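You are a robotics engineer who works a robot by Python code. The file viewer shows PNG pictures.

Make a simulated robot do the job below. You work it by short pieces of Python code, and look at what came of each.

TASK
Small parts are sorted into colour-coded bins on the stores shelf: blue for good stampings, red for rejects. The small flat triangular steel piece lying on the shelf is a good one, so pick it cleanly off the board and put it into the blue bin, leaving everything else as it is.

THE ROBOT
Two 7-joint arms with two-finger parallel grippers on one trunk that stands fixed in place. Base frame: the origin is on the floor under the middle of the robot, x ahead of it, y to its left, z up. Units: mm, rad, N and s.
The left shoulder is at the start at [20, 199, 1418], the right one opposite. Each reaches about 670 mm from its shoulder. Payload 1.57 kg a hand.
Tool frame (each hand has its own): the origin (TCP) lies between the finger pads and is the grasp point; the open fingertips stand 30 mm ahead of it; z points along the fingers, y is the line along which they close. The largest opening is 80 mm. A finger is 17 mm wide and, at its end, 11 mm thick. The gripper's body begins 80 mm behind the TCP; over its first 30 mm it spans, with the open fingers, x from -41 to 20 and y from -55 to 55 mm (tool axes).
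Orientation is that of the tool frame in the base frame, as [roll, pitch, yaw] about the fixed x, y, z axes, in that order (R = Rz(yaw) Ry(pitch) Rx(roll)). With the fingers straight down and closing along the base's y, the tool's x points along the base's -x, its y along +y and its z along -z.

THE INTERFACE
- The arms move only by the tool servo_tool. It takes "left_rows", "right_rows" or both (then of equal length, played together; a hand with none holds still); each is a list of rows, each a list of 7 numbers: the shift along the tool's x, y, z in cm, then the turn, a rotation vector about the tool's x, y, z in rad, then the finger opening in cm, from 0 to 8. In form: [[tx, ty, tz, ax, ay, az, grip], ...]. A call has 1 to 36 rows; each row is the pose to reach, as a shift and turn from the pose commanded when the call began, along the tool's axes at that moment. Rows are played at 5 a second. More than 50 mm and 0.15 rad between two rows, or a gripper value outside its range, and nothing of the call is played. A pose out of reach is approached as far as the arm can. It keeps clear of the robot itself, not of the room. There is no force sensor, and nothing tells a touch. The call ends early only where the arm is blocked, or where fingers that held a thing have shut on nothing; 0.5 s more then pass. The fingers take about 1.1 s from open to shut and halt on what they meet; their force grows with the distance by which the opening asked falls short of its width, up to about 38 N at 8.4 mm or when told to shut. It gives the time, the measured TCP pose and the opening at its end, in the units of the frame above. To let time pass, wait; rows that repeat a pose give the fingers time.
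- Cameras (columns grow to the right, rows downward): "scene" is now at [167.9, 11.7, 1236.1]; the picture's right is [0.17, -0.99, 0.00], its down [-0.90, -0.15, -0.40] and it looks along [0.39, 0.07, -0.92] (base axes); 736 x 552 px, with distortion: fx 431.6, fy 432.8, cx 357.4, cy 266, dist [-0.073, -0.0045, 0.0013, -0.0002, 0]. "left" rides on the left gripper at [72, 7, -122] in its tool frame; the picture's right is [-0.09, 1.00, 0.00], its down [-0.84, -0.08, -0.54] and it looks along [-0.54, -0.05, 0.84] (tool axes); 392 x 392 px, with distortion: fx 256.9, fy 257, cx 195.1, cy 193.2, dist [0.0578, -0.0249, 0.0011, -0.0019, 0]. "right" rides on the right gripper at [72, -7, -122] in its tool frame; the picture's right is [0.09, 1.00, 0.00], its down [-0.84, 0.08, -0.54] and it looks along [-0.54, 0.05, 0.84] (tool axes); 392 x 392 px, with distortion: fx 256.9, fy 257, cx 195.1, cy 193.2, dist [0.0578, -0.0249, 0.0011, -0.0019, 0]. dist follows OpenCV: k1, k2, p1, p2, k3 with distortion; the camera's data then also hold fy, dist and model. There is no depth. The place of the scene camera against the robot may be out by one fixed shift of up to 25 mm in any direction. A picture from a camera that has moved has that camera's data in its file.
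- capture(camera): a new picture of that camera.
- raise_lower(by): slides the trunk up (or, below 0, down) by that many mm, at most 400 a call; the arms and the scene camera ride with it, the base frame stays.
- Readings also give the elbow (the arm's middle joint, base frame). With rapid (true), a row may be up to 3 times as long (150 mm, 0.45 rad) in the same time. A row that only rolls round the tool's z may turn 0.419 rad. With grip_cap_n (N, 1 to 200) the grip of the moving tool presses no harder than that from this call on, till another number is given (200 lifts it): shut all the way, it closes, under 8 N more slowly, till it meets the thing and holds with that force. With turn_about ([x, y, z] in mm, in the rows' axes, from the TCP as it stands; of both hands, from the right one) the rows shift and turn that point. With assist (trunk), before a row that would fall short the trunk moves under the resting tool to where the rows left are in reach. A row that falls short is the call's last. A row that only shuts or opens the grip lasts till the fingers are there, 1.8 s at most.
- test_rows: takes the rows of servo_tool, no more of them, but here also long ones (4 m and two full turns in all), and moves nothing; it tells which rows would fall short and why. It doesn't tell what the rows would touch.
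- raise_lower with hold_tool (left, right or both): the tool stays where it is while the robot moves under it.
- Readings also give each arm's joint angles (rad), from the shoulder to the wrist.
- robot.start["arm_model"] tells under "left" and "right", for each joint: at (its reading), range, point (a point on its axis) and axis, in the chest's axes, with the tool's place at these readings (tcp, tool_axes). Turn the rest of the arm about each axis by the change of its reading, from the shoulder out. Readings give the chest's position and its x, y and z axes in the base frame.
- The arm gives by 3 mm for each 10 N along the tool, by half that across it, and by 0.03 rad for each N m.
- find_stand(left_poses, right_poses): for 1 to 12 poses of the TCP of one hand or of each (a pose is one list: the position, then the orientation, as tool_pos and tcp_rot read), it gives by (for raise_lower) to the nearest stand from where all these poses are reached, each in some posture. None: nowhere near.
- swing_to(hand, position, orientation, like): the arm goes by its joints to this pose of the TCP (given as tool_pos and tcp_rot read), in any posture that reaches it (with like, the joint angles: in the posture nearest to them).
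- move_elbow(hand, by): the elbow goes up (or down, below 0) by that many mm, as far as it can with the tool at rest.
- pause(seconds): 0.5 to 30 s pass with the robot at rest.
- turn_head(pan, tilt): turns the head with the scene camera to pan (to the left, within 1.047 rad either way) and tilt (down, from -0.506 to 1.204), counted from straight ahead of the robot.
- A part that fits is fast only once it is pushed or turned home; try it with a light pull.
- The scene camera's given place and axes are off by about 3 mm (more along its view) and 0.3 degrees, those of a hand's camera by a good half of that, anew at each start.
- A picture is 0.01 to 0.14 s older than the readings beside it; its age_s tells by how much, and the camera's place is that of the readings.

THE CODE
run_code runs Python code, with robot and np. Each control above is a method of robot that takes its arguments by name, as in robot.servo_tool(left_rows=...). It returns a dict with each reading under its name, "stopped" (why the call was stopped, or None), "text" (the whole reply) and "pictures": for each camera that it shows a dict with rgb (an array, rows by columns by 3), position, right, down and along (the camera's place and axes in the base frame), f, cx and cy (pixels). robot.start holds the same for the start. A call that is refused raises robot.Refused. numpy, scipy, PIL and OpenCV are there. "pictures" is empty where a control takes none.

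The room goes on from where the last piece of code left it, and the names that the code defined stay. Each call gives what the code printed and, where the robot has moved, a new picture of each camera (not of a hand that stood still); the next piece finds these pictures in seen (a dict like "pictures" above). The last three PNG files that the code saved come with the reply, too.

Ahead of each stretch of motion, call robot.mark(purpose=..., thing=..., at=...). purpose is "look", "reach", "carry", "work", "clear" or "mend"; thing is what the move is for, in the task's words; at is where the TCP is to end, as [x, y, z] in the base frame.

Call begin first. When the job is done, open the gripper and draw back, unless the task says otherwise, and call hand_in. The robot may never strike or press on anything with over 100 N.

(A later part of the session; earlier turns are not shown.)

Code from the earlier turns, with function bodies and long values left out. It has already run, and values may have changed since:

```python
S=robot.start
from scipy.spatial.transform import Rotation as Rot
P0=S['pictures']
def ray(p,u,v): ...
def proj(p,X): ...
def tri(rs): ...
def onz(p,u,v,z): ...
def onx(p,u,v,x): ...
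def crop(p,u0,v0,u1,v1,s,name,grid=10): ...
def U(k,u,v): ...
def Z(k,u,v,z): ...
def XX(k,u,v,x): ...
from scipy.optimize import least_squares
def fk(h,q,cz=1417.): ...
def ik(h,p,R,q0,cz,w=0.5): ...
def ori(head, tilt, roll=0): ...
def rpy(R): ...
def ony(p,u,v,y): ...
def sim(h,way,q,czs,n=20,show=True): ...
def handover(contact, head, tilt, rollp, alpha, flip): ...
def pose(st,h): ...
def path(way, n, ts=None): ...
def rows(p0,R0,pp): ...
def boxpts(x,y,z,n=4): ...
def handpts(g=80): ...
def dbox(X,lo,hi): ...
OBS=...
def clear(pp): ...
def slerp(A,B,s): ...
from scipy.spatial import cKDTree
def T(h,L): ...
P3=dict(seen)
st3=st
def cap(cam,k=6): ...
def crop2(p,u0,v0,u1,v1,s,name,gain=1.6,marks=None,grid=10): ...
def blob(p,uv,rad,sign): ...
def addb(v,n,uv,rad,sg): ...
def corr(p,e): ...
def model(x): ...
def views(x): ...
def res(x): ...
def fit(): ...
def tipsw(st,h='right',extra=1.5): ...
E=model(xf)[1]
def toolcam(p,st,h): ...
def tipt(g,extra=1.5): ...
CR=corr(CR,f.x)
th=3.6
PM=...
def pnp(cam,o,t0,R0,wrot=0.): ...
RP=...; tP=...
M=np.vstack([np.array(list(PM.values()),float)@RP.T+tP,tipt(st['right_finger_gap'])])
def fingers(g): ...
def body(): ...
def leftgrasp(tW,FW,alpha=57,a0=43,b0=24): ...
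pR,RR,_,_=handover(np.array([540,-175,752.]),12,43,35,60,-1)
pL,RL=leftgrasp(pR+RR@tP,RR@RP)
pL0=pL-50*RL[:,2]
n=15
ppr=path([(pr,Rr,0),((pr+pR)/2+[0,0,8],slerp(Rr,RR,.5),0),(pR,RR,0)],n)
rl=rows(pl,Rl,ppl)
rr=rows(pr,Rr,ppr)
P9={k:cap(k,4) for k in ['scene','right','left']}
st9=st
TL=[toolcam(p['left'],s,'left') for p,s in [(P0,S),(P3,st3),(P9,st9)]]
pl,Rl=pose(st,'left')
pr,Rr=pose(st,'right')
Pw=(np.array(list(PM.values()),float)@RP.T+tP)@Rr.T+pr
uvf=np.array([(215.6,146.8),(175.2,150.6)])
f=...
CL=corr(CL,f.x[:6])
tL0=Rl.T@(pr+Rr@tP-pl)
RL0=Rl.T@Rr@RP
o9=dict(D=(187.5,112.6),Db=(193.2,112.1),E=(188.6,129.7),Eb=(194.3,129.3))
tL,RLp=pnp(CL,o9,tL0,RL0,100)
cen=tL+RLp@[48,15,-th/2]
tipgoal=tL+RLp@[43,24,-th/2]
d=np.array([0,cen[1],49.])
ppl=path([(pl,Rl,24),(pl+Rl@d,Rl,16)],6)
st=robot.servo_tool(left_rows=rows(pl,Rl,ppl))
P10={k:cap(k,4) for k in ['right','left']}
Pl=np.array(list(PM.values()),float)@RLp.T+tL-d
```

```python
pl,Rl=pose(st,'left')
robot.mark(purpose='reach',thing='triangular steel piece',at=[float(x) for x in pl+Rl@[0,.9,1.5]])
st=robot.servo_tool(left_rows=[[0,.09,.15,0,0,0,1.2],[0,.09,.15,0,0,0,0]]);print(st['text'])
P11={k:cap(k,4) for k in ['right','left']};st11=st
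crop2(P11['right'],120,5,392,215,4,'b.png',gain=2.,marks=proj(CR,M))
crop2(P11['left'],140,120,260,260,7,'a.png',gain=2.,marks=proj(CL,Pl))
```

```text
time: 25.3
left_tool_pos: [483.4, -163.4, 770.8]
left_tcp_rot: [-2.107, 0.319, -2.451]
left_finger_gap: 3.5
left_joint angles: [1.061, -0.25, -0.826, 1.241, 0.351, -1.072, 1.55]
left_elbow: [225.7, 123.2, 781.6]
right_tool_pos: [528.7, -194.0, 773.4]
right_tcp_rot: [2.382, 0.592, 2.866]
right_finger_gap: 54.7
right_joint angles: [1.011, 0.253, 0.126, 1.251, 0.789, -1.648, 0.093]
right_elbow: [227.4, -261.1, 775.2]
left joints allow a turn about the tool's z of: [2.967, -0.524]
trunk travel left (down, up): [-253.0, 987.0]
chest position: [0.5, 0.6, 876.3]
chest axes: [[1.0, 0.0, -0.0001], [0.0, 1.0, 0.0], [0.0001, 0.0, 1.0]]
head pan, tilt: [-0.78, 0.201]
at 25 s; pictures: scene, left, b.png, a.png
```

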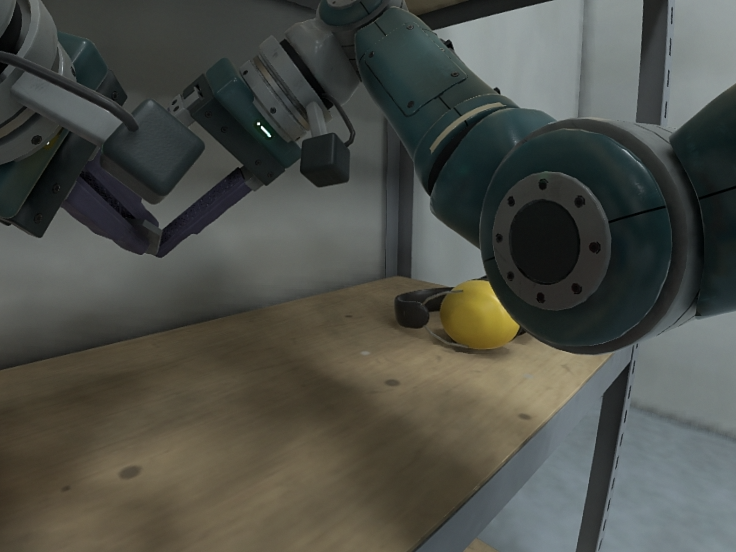

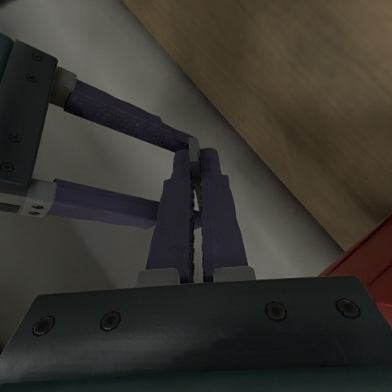

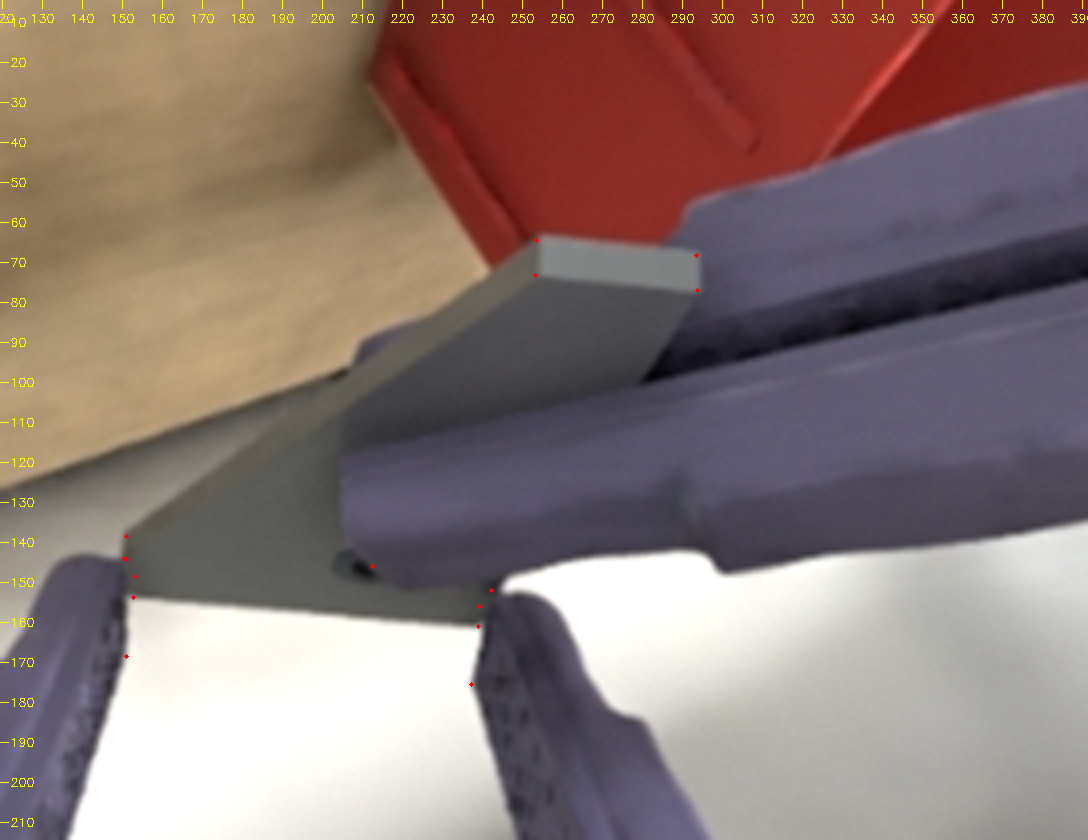

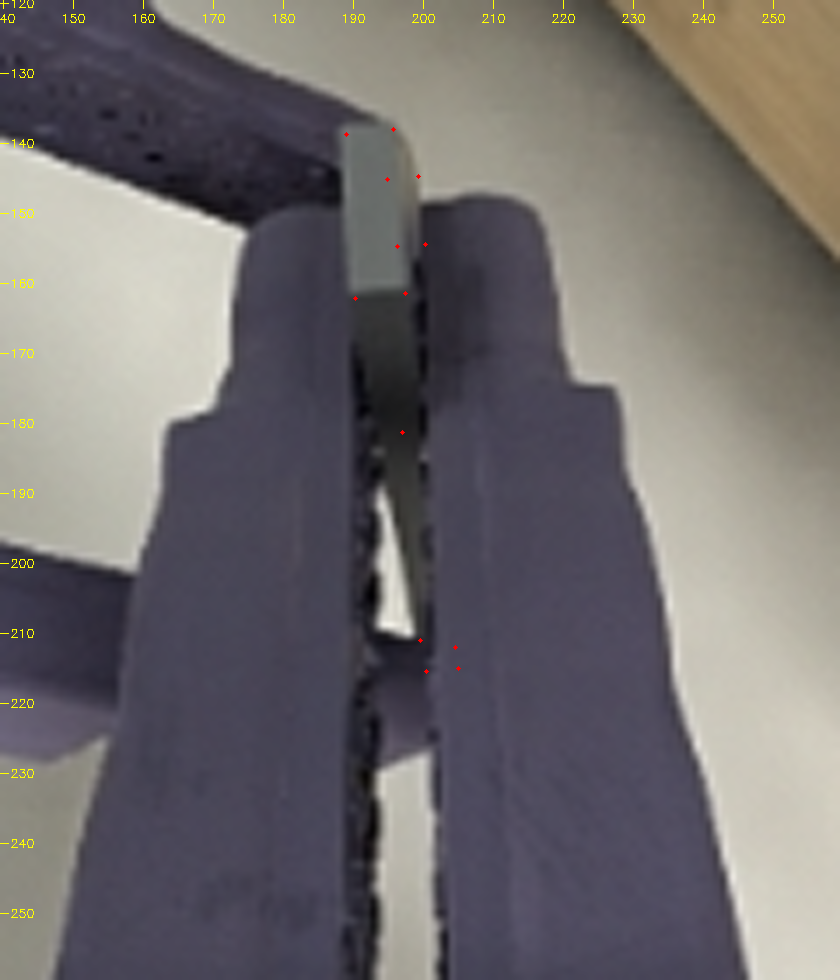

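```python
pl,Rl=pose(st,'left');pr,Rr=pose(st,'right')
tL=Rl.T@(pr+Rr@tP-pl);RLp=Rl.T@Rr@RP
PL=np.array([PM[k] for k in ['A','B','C','D','E','Ab','Bb','Cb','Db','Eb']],float)@RLp.T+tL;print(PL)
nW=(Rr@RP)[:,2]
pRest=np.array([440,-340,800.]);RRest=ori(5,58)
ppr=[(pr,Rr,72)]+path([(pr,Rr,72),(pr-35*Rr[:,2]+18*nW,Rr,76),(pRest,RRest,80)],11,ts=[0,.33,1])
tl=cKDTree(np.vstack([fingers(3.5),body()])@Rl.T+pl)
dd=[round(tl.query(np.vstack([fingers(g),body()])@R.T+p)[0].min()) for p,R,g in ppr];print(dd)
rr=rows(pr,Rr,ppr);cr=clear(ppr);print(cr)
t=robot.test_rows(right_rows=rr)['text'];print(t)
if 'every row' in t and min(dd)>=10 and min(cr.values())>30:
    robot.mark(purpose='clear',thing='triangular steel piece',at=[float(x) for x in pRest])
    st=robot.servo_tool(right_rows=rr);print(st['text'])
```

```text
[[-47.964  -0.533  33.428]
 [-17.481  -1.023  80.993]
 [ -5.217  -1.102  73.132]
 [ 27.532  -1.093   2.058]
 [ 19.802  -0.969 -10.005]
 [-47.931   3.067  33.444]
 [-17.448   2.577  81.008]
 [ -5.184   2.498  73.148]
 [ 27.566   2.507   2.074]
 [ 19.835   2.631  -9.989]]
[16, 18, 21, 26, 29, 32, 38, 47, 65, 83, 96, 101]
max step 27.3 0.145
{'red': 102, 'upper': 40, 'board': 126, 'muffs': 127, 'postL': 575, 'blue': 376}
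every row is in reach
time: 28.7
left_tool_pos: [483.5, -163.5, 770.6]
left_tcp_rot: [-2.109, 0.32, -2.453]
left_finger_gap: 3.1
left_joint angles: [1.058, -0.248, -0.829, 1.239, 0.349, -1.068, 1.55]
left_elbow: [227.7, 119.5, 781.7]
right_tool_pos: [440.6, -337.9, 800.3]
right_tcp_rot: [3.14, 1.012, -3.056]
right_finger_gap: 80.0
right_joint angles: [0.529, 0.644, 0.286, 2.016, 0.773, -1.606, 0.012]
right_elbow: [135.6, -347.3, 730.6]
right joints allow a turn about the tool's z of: [4.538, -3.491]
trunk travel left (down, up): [-253.0, 987.0]
chest position: [-0.4, -0.5, 877.6]
chest axes: [[1.0, 0.0, 0.0], [0.0, 1.0, 0.0], [0.0, 0.0, 1.0]]
head pan, tilt: [-0.78, 0.201]
at 29 s; pictures: scene, right
```

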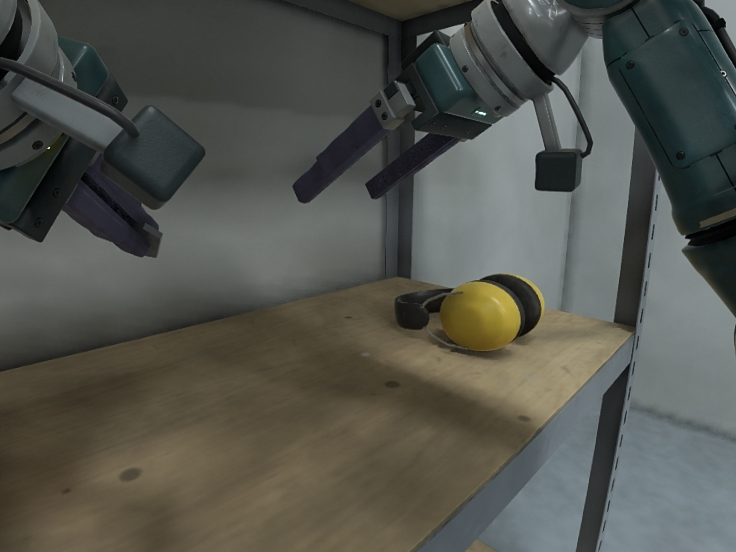

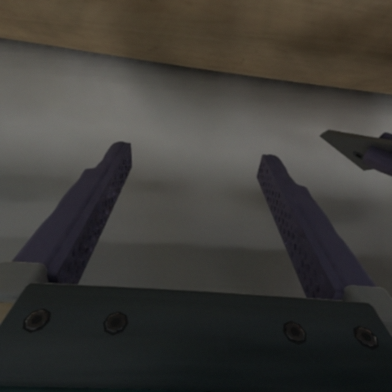

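```python
l0=P0['left']
print('top',[onz(l0,u,v,727) for u,v in [(318,148.5),(324.5,148.5),(285,241),(391,166),(354,231)]])
print('bot',[onz(l0,u,v,598.6) for u,v in [(298,127.5),(359,132),(273,206)]], 'floor left',[onz(l0,u,v,602) for u,v in [(354,143),(330,196)]])
print('red top',[onz(l0,u,v,727) for u,v in [(149,165),(226,158),(166.5,250),(228.5,246)]])
print('red front wall',onx(l0,190,150,375),'red floor back',onz(l0,195,215.5,602))
BC=np.array([496,326,598.6]);Bh=np.radians(-10.2);RB=Rot.from_euler('z',Bh).as_matrix()
walls=[([-116,-75,0],[116,-66,130]),([-116,66,0],[116,75,130]),([102,-75,0],[118,75,130]),([-116,-75,0],[-108,75,75]),([-116,-75,0],[-108,-60,130]),([-116,60,0],[-108,75,130])]
def binclear(p,R,g=3):
    Q=np.vstack([fingers(g)[::5],body(),PL])@R.T+p;Qb=(Q-BC)@RB
    return min(dbox(Qb,*w) for w in walls),min(dbox(Q,*OBS[k]) for k in ['red','upper','postL'])
com=tL+RLp@[32.5,22,-1.8]
def place(R,u,v,h=6):
    p=BC+RB@[u,v,0]-R@com;p[2]=598.6+h-(PL@R.T)[:,2].min();return p
out=[]
for hd in [-10,0]:
  for tl_ in [25,30,35,40,45]:
    for ro in [0,-20,-40,-60,-90]:
        R=ori(hd,tl_,ro)
        best=max([(min(binclear(place(R,u,v),R,35)),u,v) for u in [0,15,30] for v in [-10,0,10,20]])
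        out.append((hd,tl_,ro,round(best[0]),best[1:],round((place(R,*best[1:])+R@com)[2]-604.6),round(np.degrees(np.arcsin(abs(R[2,1]))))))
for o in out:
    if o[3]>=20: print(o)
```

```text
top [array([369.3, 270.4, 727. ]), array([370.5, 282. , 727. ]), array([594.1, 233.2, 727. ]), array([418.1, 410.1, 727. ]), array([576.1, 380.5, 727. ])]
bot [array([374.1, 277.7, 598.6]), array([398. , 414. , 598.6]), array([588. , 238.2, 598.6])] floor left [array([422.2, 407.3, 602. ]), array([566. , 381.5, 602. ])]
red top [array([373.9, -42.3, 727. ]), array([372.5, 103.9, 727. ]), array([598.4, -42.8, 727. ]), array([598.9, 103.7, 727. ])]
red front wall [375.   34.9 669.3] red floor back [598.8  24.8 602. ]
(-10, 25, -90, 27, (30, 0), 43, 25)
(-10, 30, -90, 26, (30, 0), 41, 30)
(0, 25, -90, 20, (30, 0), 43, 25)
at 29 s; pictures: none, as the robot has not moved
```

```python
def body(): return np.vstack([boxpts((-41,20),(-45,45),(-115,-80),10),boxpts((-11,11),(-48,48),(-90,-60),8),boxpts((-36,36),(-36,36),(-240,-115),10),boxpts((56,102),(-25,25),(-156,-112),8)])
for hd in [-6,-3,0]:
  for tl_ in [33,36]:
    R=ori(hd,tl_,-90)
    best=max([(round(min(binclear(place(R,u,v,3),R,50)),1),u,v) for u in [0,10,20,30] for v in [-5,0,5,10]])
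    p=place(R,*best[1:],3);print(hd,tl_,best,p,'wrist',p-210*R[:,2])
RB_=ori(-3,35,-90);pB=place(RB_,15,4,3)
pl,Rl=pose(st,'left')
RA=ori(-1,45,-90);pA=np.array([478,312,810.])
ppl=path([(pl,Rl,0),(np.array([500,-70,825.]),slerp(Rl,RA,.2),0),(np.array([510,120,835.]),slerp(Rl,RA,.58),0),(pA,RA,0)],20,ts=[0,.24,.62,1])
rl=rows(pl,Rl,ppl)
print([tuple(round(x) for x in binclear(p,R)) for p,R,g in ppl]);print(clear(ppl))
print(robot.test_rows(left_rows=rows(pl,Rl,ppl+path([(pA,RA,0),(pB,RB_,0)],8)))['text'])
q=np.array(st['left_joint angles'])
sim('left',[(pl,Rl),ppl[7][:2],ppl[12][:2],(pA,RA),(pB,RB_)],q,[877.6]*5)
```

```text
-6 33 (np.float64(22.7), 30, 0) [506.721 313.901 670.943] wrist [392.974 325.856 847.064]
-6 36 (np.float64(16.0), 30, 10) [506.989 323.901 668.652] wrist [384.23  336.803 838.546]
-3 33 (np.float64(22.0), 30, 5) [507.988 317.847 670.943] wrist [393.77  323.833 847.064]
-3 36 (np.float64(16.0), 30, 10) [507.363 322.847 668.652] wrist [384.098 329.307 838.546]
0 33 (np.float64(20.5), 30, 5) [508.419 316.893 670.943] wrist [394.045 316.893 847.064]
0 36 (np.float64(16.0), 30, 10) [507.793 321.814 668.652] wrist [384.358 321.814 838.546]
max step 39.2 0.077
[(295, 58), (293, 57), (290, 58), (287, 61), (277, 68), (263, 63), (246, 51), (224, 43), (200, 38), (175, 35), (140, 34), (109, 35), (79, 35), (51, 36), (38, 37), (39, 39), (46, 39), (57, 40), (65, 41), (61, 41)]
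{'red': 50, 'upper': 32, 'board': 148, 'muffs': 308, 'postL': 52, 'blue': 51}
max step 39.2 0.077
every row is in reach
left 0 [ 1.13  0.01 -0.59  1.56  0.45 -1.48  1.65] err 0.0 elbow [246. 187. 796.] wrist [350.  65. 950.]
left 1 [ 1.04  0.35 -0.3   1.74  0.56 -1.72  1.71] err 0.0 elbow [229. 274. 784.] wrist [346. 208. 961.]
left 2 [ 0.94  0.59 -0.07  1.72  0.63 -1.81  1.71] err 0.0 elbow [196. 331. 781.] wrist [330. 315. 958.]
left 3 [ 0.71  0.55 -0.12  1.48  0.59 -1.53  1.57] err 0.0 elbow [174. 322. 740.] wrist [372. 326. 841.]
at 29 s; pictures: scene
```

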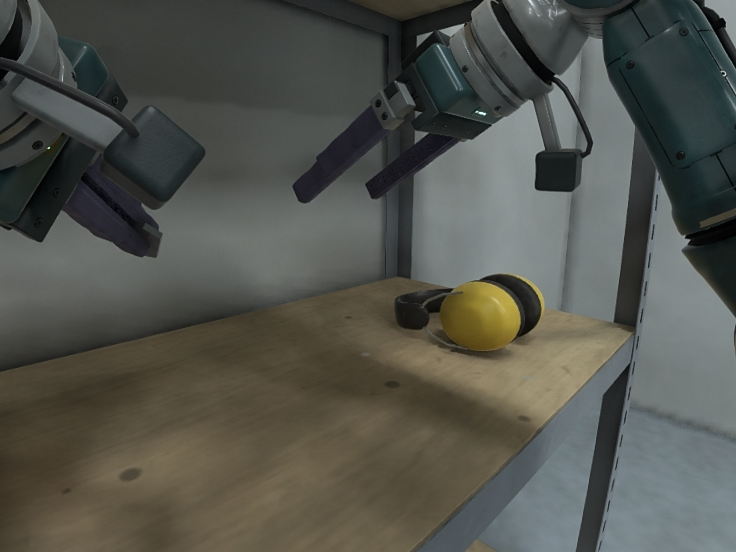

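```python
RA=ori(-2,45,-90);pA=np.array([485,314,800.]);RM=ori(-2,55,-90)
ppl=path([(pl,Rl,0),(np.array([502,-70,820.]),slerp(Rl,RM,.2),0),(np.array([515,125,828.]),slerp(Rl,RM,.6),0),(pA,RA,0)],20,ts=[0,.24,.62,1])
rl=rows(pl,Rl,ppl)
bc=[tuple(round(x) for x in binclear(p,R)) for p,R,g in ppl];print(bc)
t=robot.test_rows(left_rows=rl)['text'];print(t)
if 'every row' in t and np.min(bc)>=30:
    robot.mark(purpose='carry',thing='triangular steel piece to the blue bin',at=[float(x) for x in pA])
    st=robot.servo_tool(left_rows=rl);print(st['text'])
    if st['stopped'] is None and st['left_elbow'][1]>230:
        robot.mark(purpose='look',thing='blue bin',at=[float(x) for x in pA])
        st=robot.turn_head(pan=0.6,tilt=0.1)
```

```text
max step 40.2 0.077
[(294, 58), (292, 57), (288, 56), (283, 58), (275, 63), (259, 71), (240, 63), (216, 60), (189, 58), (162, 58), (134, 59), (103, 59), (74, 58), (46, 56), (33, 55), (34, 53), (43, 52), (52, 51), (56, 51), (54, 48)]
every row is in reach
time: 33.1
left_tool_pos: [482.4, 312.4, 797.2]
left_tcp_rot: [-2.351, -0.007, -1.601]
left_finger_gap: 3.1
left_joint angles: [0.897, 0.611, -0.079, 1.707, 0.651, -1.74, 1.702]
left_elbow: [188.4, 334.1, 773.1]
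right_tool_pos: [440.6, -337.9, 800.2]
right_tcp_rot: [3.138, 1.012, -3.055]
right_finger_gap: 80.0
right_joint angles: [0.534, 0.646, 0.284, 2.014, 0.775, -1.609, 0.014]
right_elbow: [137.5, -349.9, 729.4]
left joints allow a turn about the tool's z of: [5.061, -2.443]
trunk travel left (down, up): [-253.0, 987.0]
chest position: [-1.1, 0.5, 877.3]
chest axes: [[1.0, 0.0, -0.0002], [0.0, 1.0, 0.0], [0.0002, 0.0, 1.0]]
head pan, tilt: [-0.78, 0.201]
at 35 s; pictures: scene, left
```

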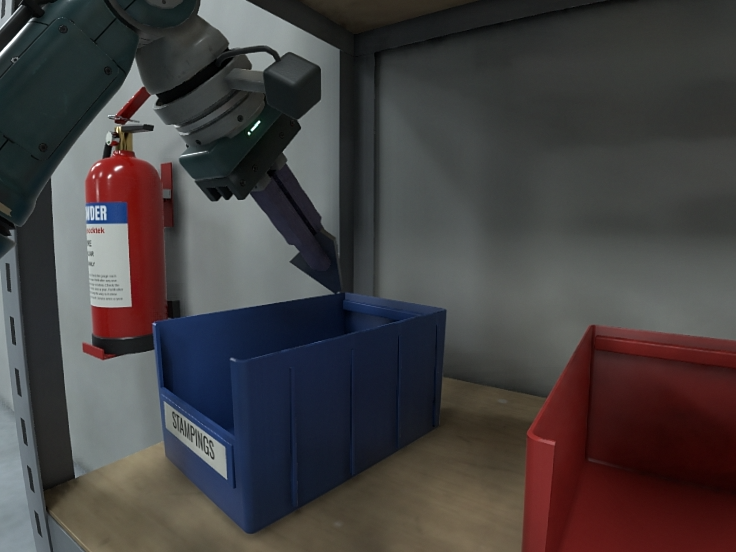

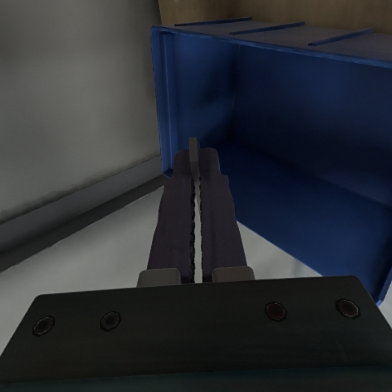

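```python
P12={k:cap(k,4) for k in ['scene','left']};st12=st
pl,Rl=pose(st,'left')
def worldcam(C,p,R,rgb):
    q=dict(C);q['position']=p+R@C['position'];q['rgb']=rgb
    for k in ['right','down','along']: q[k]=R@C[k]
    return q
cs=corr(P12['scene'],E['s']);cl_=worldcam(CL,pl,Rl,P12['left']['rgb'])
K=np.array([[u,v,z] for u in (-114,114) for v,z in ((-73,128.5),(73,128.5),(-70,0),(70,0))]+[[-114,-60,71],[-114,60,71]])@RB.T+BC
MM=np.vstack([K,PL[:5]@Rl.T+pl,cl_['position']])
crop2(cs,130,30,470,552,2,'a.png',gain=1.8,marks=proj(cs,MM),grid=50)
crop2(cl_,0,0,392,392,3,'b.png',gain=3.5,marks=proj(cl_,MM[:-1]),grid=20)
print(tri([ray(cs,446,309),ray(cl_,151,26)]),tri([ray(cs,344,292),ray(cl_,161,176)]),K)
```

```text
(array([597.3, 234. , 723.1]), [1.0, 1.0]) (array([632.3, 385.9, 720.8]), [1.0, 1.0]) [[370.875 274.341 727.1  ]
 [396.729 418.034 727.1  ]
 [371.406 277.294 598.6  ]
 [396.198 415.081 598.6  ]
 [595.271 233.966 727.1  ]
 [621.125 377.659 727.1  ]
 [595.802 236.919 598.6  ]
 [620.594 374.706 598.6  ]
 [373.177 287.136 669.6  ]
 [394.427 405.239 669.6  ]]
at 35 s; pictures: a.png, b.png
```

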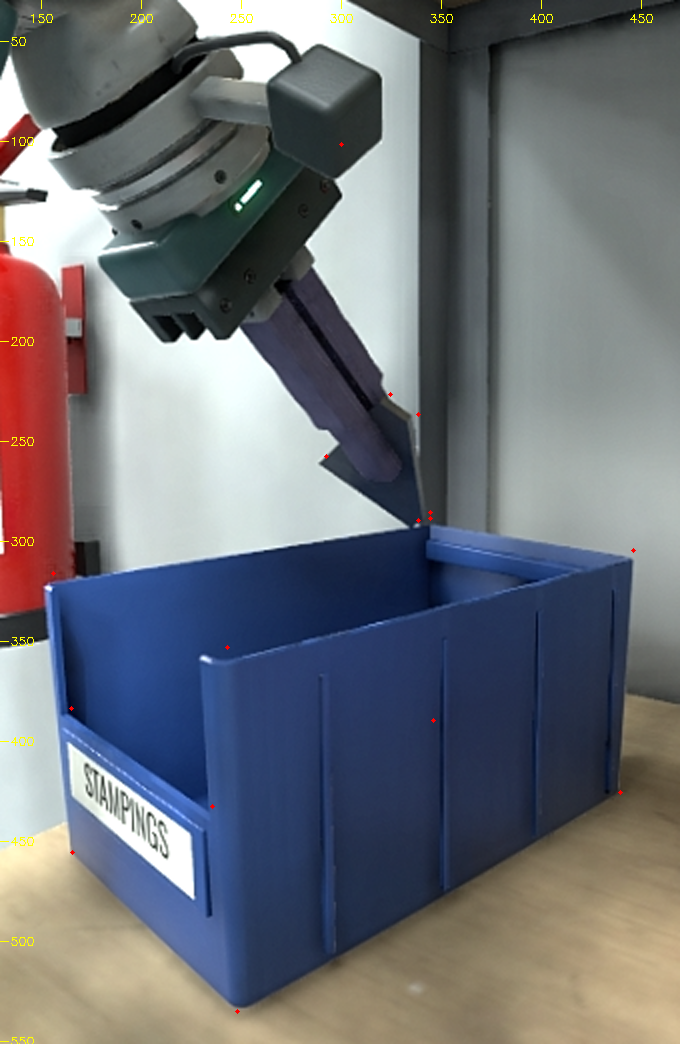

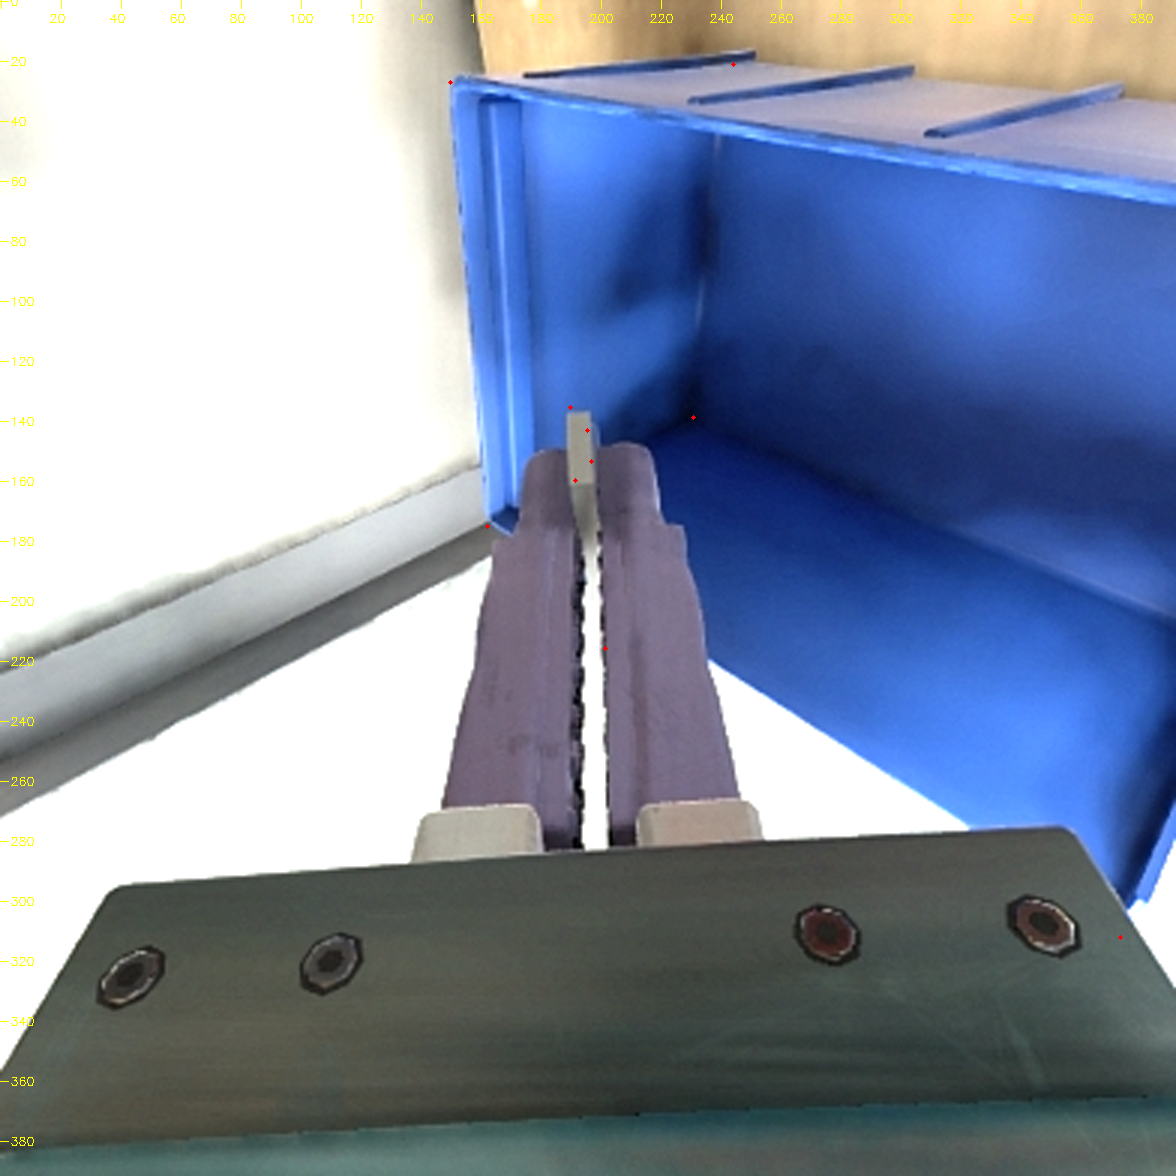

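```python
RB_=ori(-5,35,-90);pB=place(RB_,27,4,5.5)
ppl=path([(pl,Rl,0),(pB,RB_,0)],10)
rl=rows(pl,Rl,ppl)
bc=[tuple(round(x) for x in binclear(p,R)) for p,R,g in ppl];print(bc,pB)
t=robot.test_rows(left_rows=rl)['text'];print(t)
if 'every row' in t and np.min(bc)>=18:
    robot.mark(purpose='carry',thing='triangular steel piece into the blue bin',at=[float(x) for x in pB])
    st=robot.servo_tool(left_rows=rl);print(st['text'])
    crop2(cap('left',3),0,0,392,392,3,'b.png',gain=3.,grid=20)
```

```text
max step 18.8 0.028
[(50, 50), (42, 49), (33, 47), (28, 45), (27, 43), (26, 41), (25, 39), (24, 38), (23, 37), (21, 36)] [503.589 318.13  671.936]
every row is in reach
time: 37.3
left_tool_pos: [506.0, 320.4, 671.7]
left_tcp_rot: [-2.528, 0.0, -1.657]
left_finger_gap: 3.1
left_joint angles: [0.777, 0.55, -0.145, 1.379, 0.614, -1.496, 1.518]
left_elbow: [181.7, 319.8, 748.7]
right_tool_pos: [440.7, -337.9, 800.3]
right_tcp_rot: [3.138, 1.012, -3.055]
right_finger_gap: 80.0
right_joint angles: [0.534, 0.646, 0.284, 2.014, 0.773, -1.609, 0.014]
right_elbow: [137.5, -349.9, 729.4]
left joints allow a turn about the tool's z of: [4.887, -2.618]
trunk travel left (down, up): [-253.0, 987.0]
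chest position: [-1.0, 0.5, 877.3]
chest axes: [[1.0, 0.0, -0.0001], [0.0, 1.0, 0.0], [0.0001, 0.0, 1.0]]
head pan, tilt: [0.6, 0.098]
at 37 s; pictures: scene, left, b.png
```

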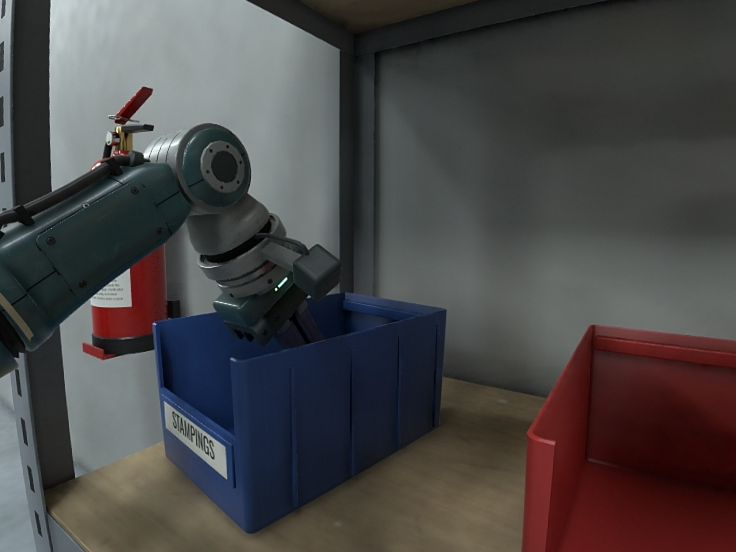

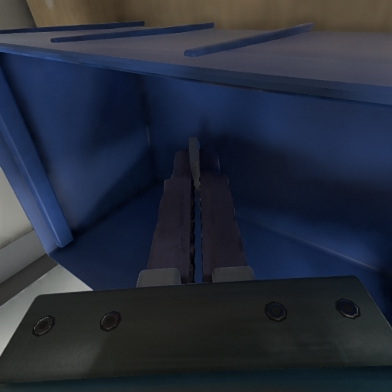

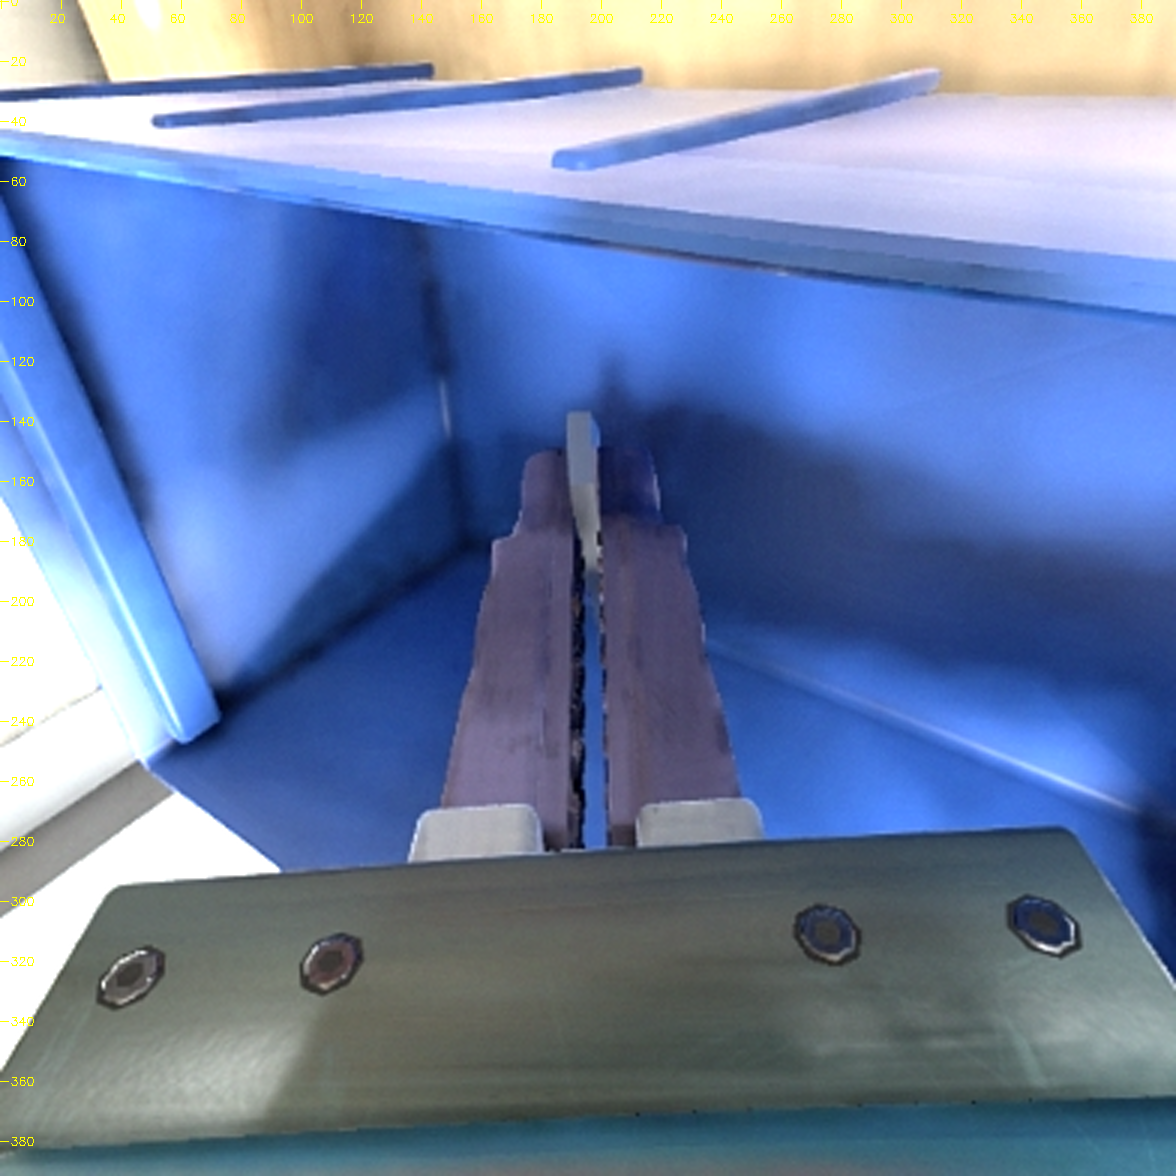

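```python
pl,Rl=pose(st,'left')
back=RB@np.array([-16.,0,0])
ppl=[(pl+back*s,Rl,g) for s,g in zip([0.03,.12,.3,.55,.8,1],[13,24,36,48,60,70])]
print([tuple(round(x) for x in binclear(p,R,g)) for p,R,g in ppl])
robot.mark(purpose='clear',thing='triangular steel piece in the blue bin',at=[float(x) for x in pl+back])
st=robot.servo_tool(left_rows=rows(pl,Rl,ppl));print(st['text'])
crop2(cap('left',3),0,0,392,392,3,'b.png',gain=3.,grid=20)
```

```text
[(20, 34), (20, 34), (20, 33), (20, 33), (20, 32), (20, 31)]
max step 4.0 0.0
time: 39.4
left_tool_pos: [488.2, 322.4, 671.4]
left_tcp_rot: [-2.532, 0.0, -1.655]
left_finger_gap: 69.6
left_joint angles: [0.709, 0.581, -0.108, 1.485, 0.637, -1.538, 1.545]
left_elbow: [172.8, 329.0, 741.4]
right_tool_pos: [440.9, -337.8, 800.3]
right_tcp_rot: [3.138, 1.012, -3.055]
right_finger_gap: 80.0
right_joint angles: [0.534, 0.646, 0.284, 2.014, 0.775, -1.609, 0.014]
right_elbow: [137.5, -349.9, 729.4]
left joints allow a turn about the tool's z of: [4.887, -2.793]
trunk travel left (down, up): [-253.0, 987.0]
chest position: [-0.9, 0.5, 877.3]
chest axes: [[1.0, 0.0, 0.0], [0.0, 1.0, 0.0], [0.0, 0.0, 1.0]]
head pan, tilt: [0.6, 0.098]
at 39 s; pictures: scene, left, b.png
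```

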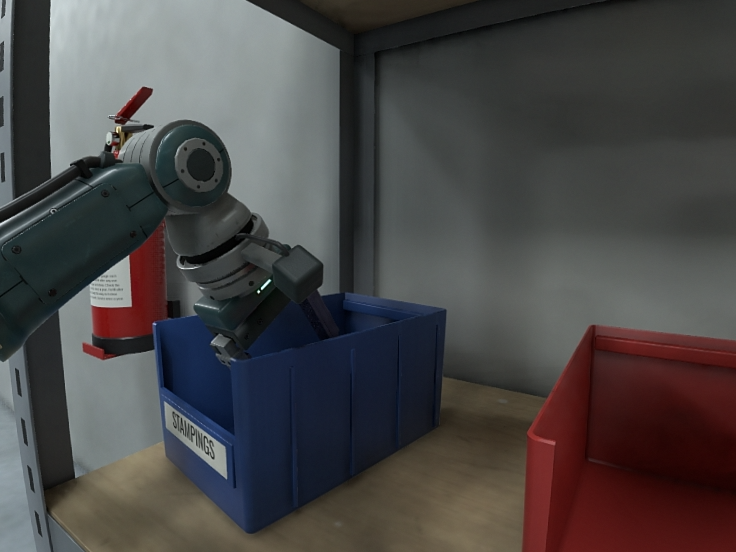

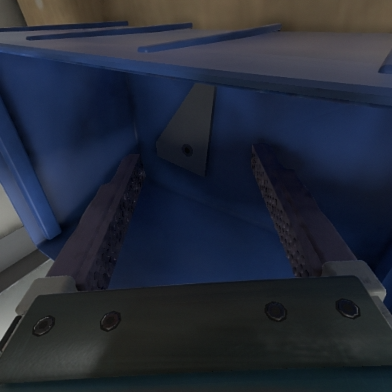

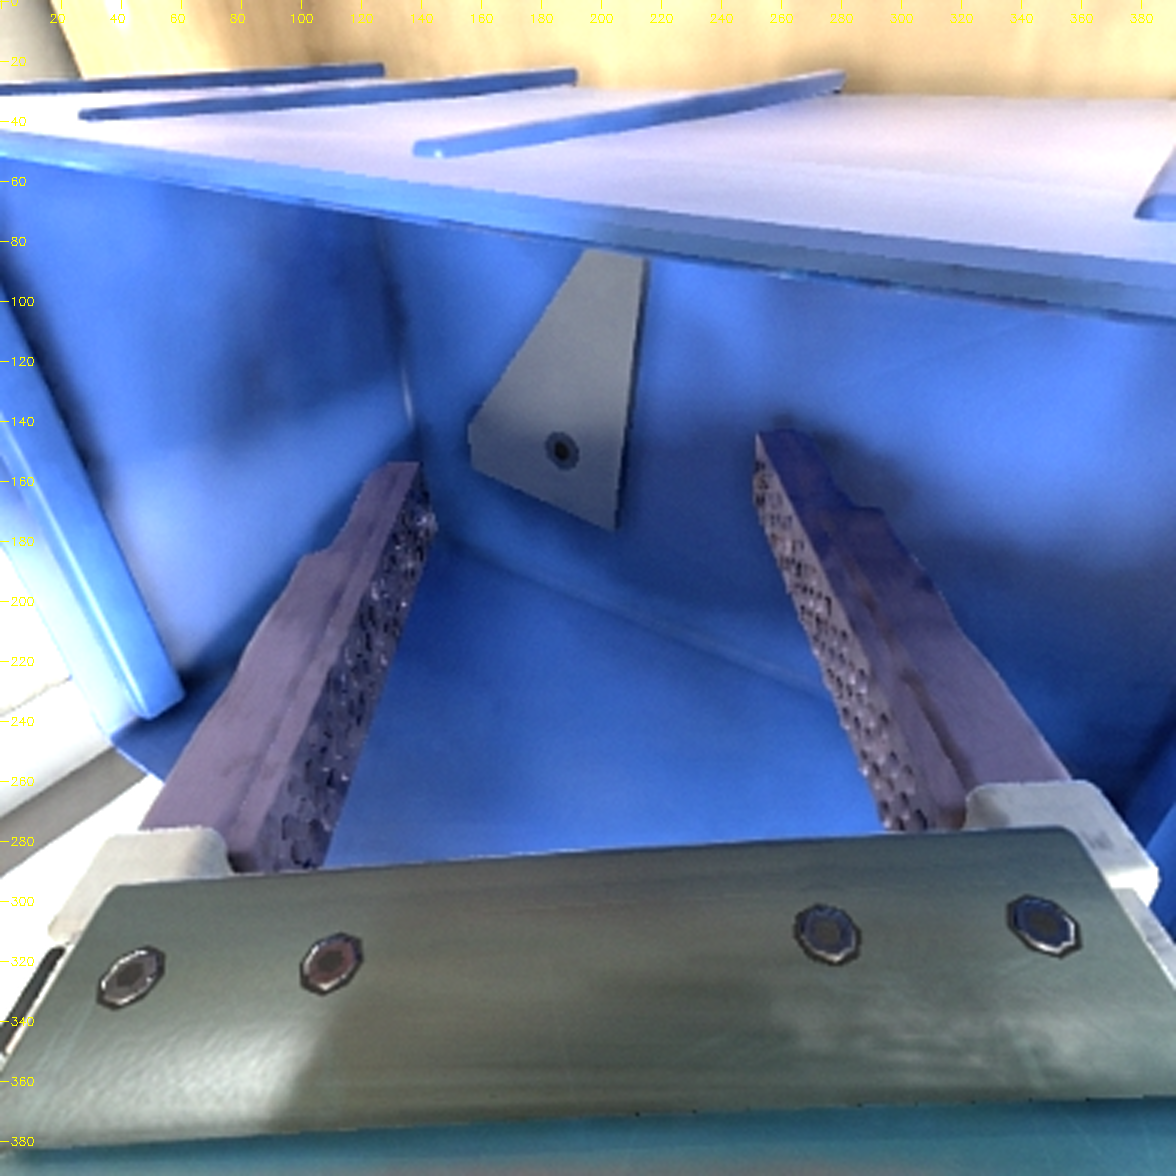

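```python
pl,Rl=pose(st,'left')
cw=worldcam(CL,pl,Rl,None)
Q=np.array([onz(cw,u,v,605) for u,v in [(204.5,176),(156,155.5),(156,141)]]);print('corners in bin frame',(Q-BC)@RB,np.linalg.norm(Q[0]-Q[1]))
PL=np.zeros((1,3))
pE=np.array([445,312,835.]);RE=ori(-2,52,-90)
ppl=path([(pl,Rl,70),(pl+[-14,-1,80],slerp(Rl,RE,.3),74),(pE,RE,80)],11)
rl=rows(pl,Rl,ppl);bc=[tuple(round(x) for x in binclear(p,R,g)) for p,R,g in ppl];print(bc)
t=robot.test_rows(left_rows=rl)['text'];print(t)
sim('left',[(pl,Rl),ppl[5][:2],(pE,RE)],np.array(st['left_joint angles']),[877.6]*3)
if 'every row' in t and np.min(bc)>=18:
    robot.mark(purpose='clear',thing='blue bin',at=[float(x) for x in pE])
    st=robot.servo_tool(left_rows=rl);print(st['text'])
    crop2(cap('left',3),0,0,392,392,3,'b.png',gain=2.5,grid=20)
```

```text
corners in bin frame [[30.756 37.438  6.4  ]
 [87.384 33.301  6.4  ]
 [85.137 17.554  6.4  ]] 56.778605125522404
max step 23.1 0.052
[(24, 33), (29, 33), (32, 33), (39, 33), (43, 34), (42, 37), (42, 41), (44, 43), (50, 43), (56, 39), (59, 39)]
left hand would fall short: row 9, 10, 11 (row 9: the arm would meet the robot's body; short by 17.0 mm and 0.052 rad; the last pose is in reach with the trunk moved by 50.0 mm; with assist the robot looks for a place from which the rows are in reach)
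left 0 [ 0.8   0.64 -0.04  1.71  0.69 -1.73  1.65] err 0.0 elbow [177. 340. 762.] wrist [333. 329. 920.]
left 1 [ 0.83  0.66  0.05  1.97  0.72 -1.83  1.76] err 0.0 elbow [176. 347. 769.] wrist [280. 318. 964.]
at 39 s; pictures: scene
```

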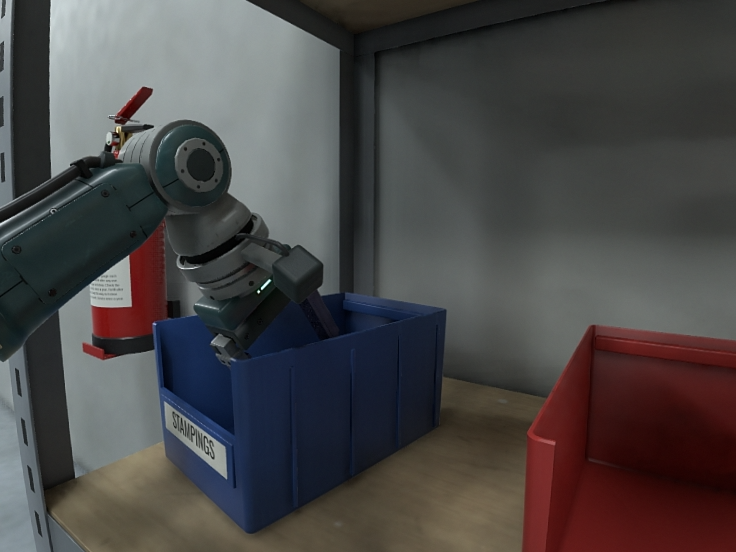

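```python
for pE,RE in [(np.array([485,316,840.]),ori(-2,54,-90)),(np.array([500,316,840.]),ori(-2,56,-90)),(np.array([495,316,825.]),ori(-2,50,-90))]:
    ppl=path([(pl,Rl,70),(pl+[-2,-1,80],slerp(Rl,RE,.35),74),(pE,RE,80)],11)
    rl=rows(pl,Rl,ppl);bc=[tuple(round(x) for x in binclear(p,R,g)) for p,R,g in ppl];print(bc)
    t=robot.test_rows(left_rows=rl)['text'];print(t)
    if 'every row' in t and np.min(bc)>=18:
        robot.mark(purpose='clear',thing='blue bin',at=[float(x) for x in pE])
        st=robot.servo_tool(left_rows=rl);print(st['text'])
        crop2(cap('left',3),0,0,392,392,3,'b.png',gain=2.5,grid=20)
        break
```

```text
max step 23.0 0.053
[(24, 33), (29, 33), (33, 33), (40, 34), (44, 35), (45, 36), (47, 39), (51, 42), (59, 44), (67, 38), (69, 36)]
every row is in reach
time: 42.2
left_tool_pos: [485.5, 314.7, 841.1]
left_tcp_rot: [-2.197, -0.004, -1.609]
left_finger_gap: 79.9
left_joint angles: [0.92, 0.627, -0.028, 1.772, 0.663, -1.688, 1.695]
left_elbow: [191.8, 339.7, 782.7]
right_tool_pos: [440.7, -337.8, 800.3]
right_tcp_rot: [3.138, 1.012, -3.055]
right_finger_gap: 80.0
right_joint angles: [0.532, 0.646, 0.284, 2.014, 0.773, -1.607, 0.012]
right_elbow: [136.5, -350.8, 730.7]
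left joints allow a turn about the tool's z of: [1.571, -2.269]
trunk travel left (down, up): [-253.0, 987.0]
chest position: [-1.0, 0.5, 877.8]
chest axes: [[1.0, 0.0, -0.0001], [0.0, 1.0, 0.0], [0.0001, 0.0, 1.0]]
head pan, tilt: [0.6, 0.098]
at 42 s; pictures: scene, left, b.png
```

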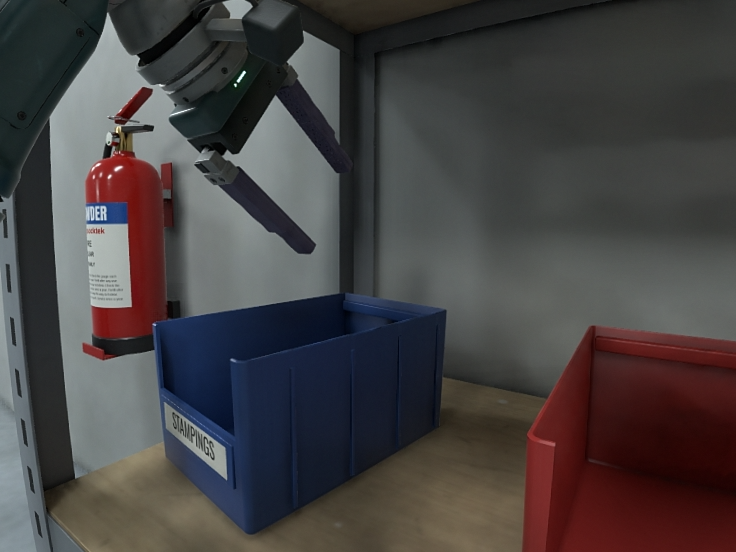

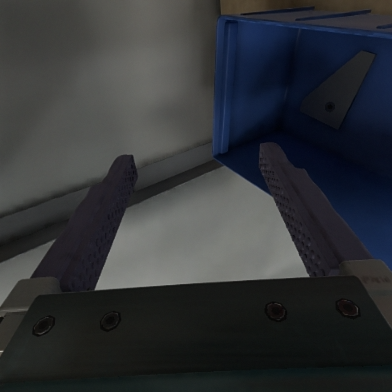

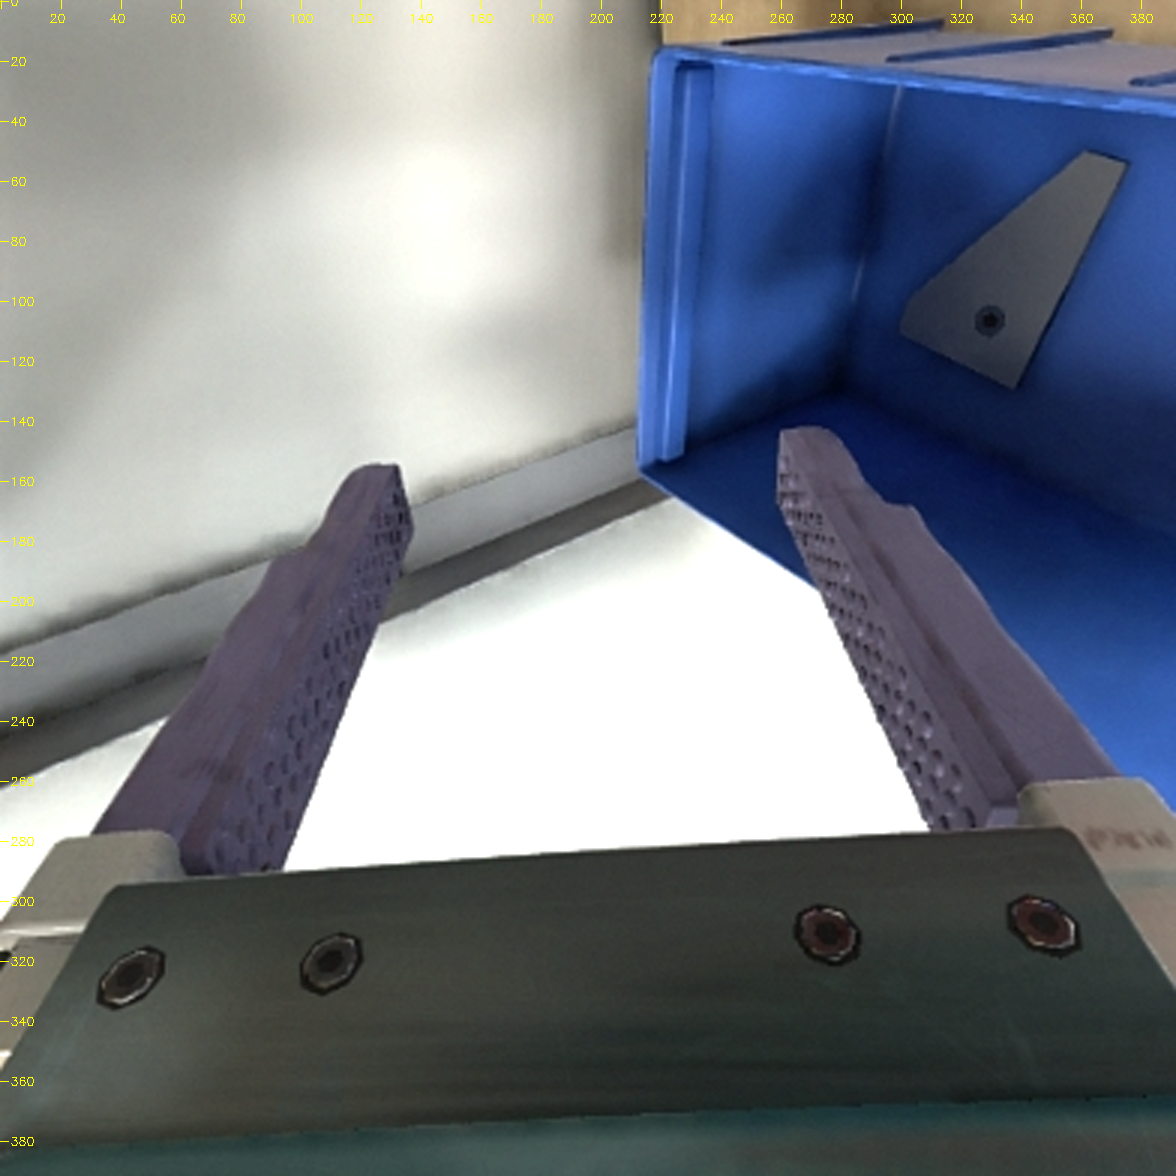

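Request:
hand_in()

```text
Handed in.
```

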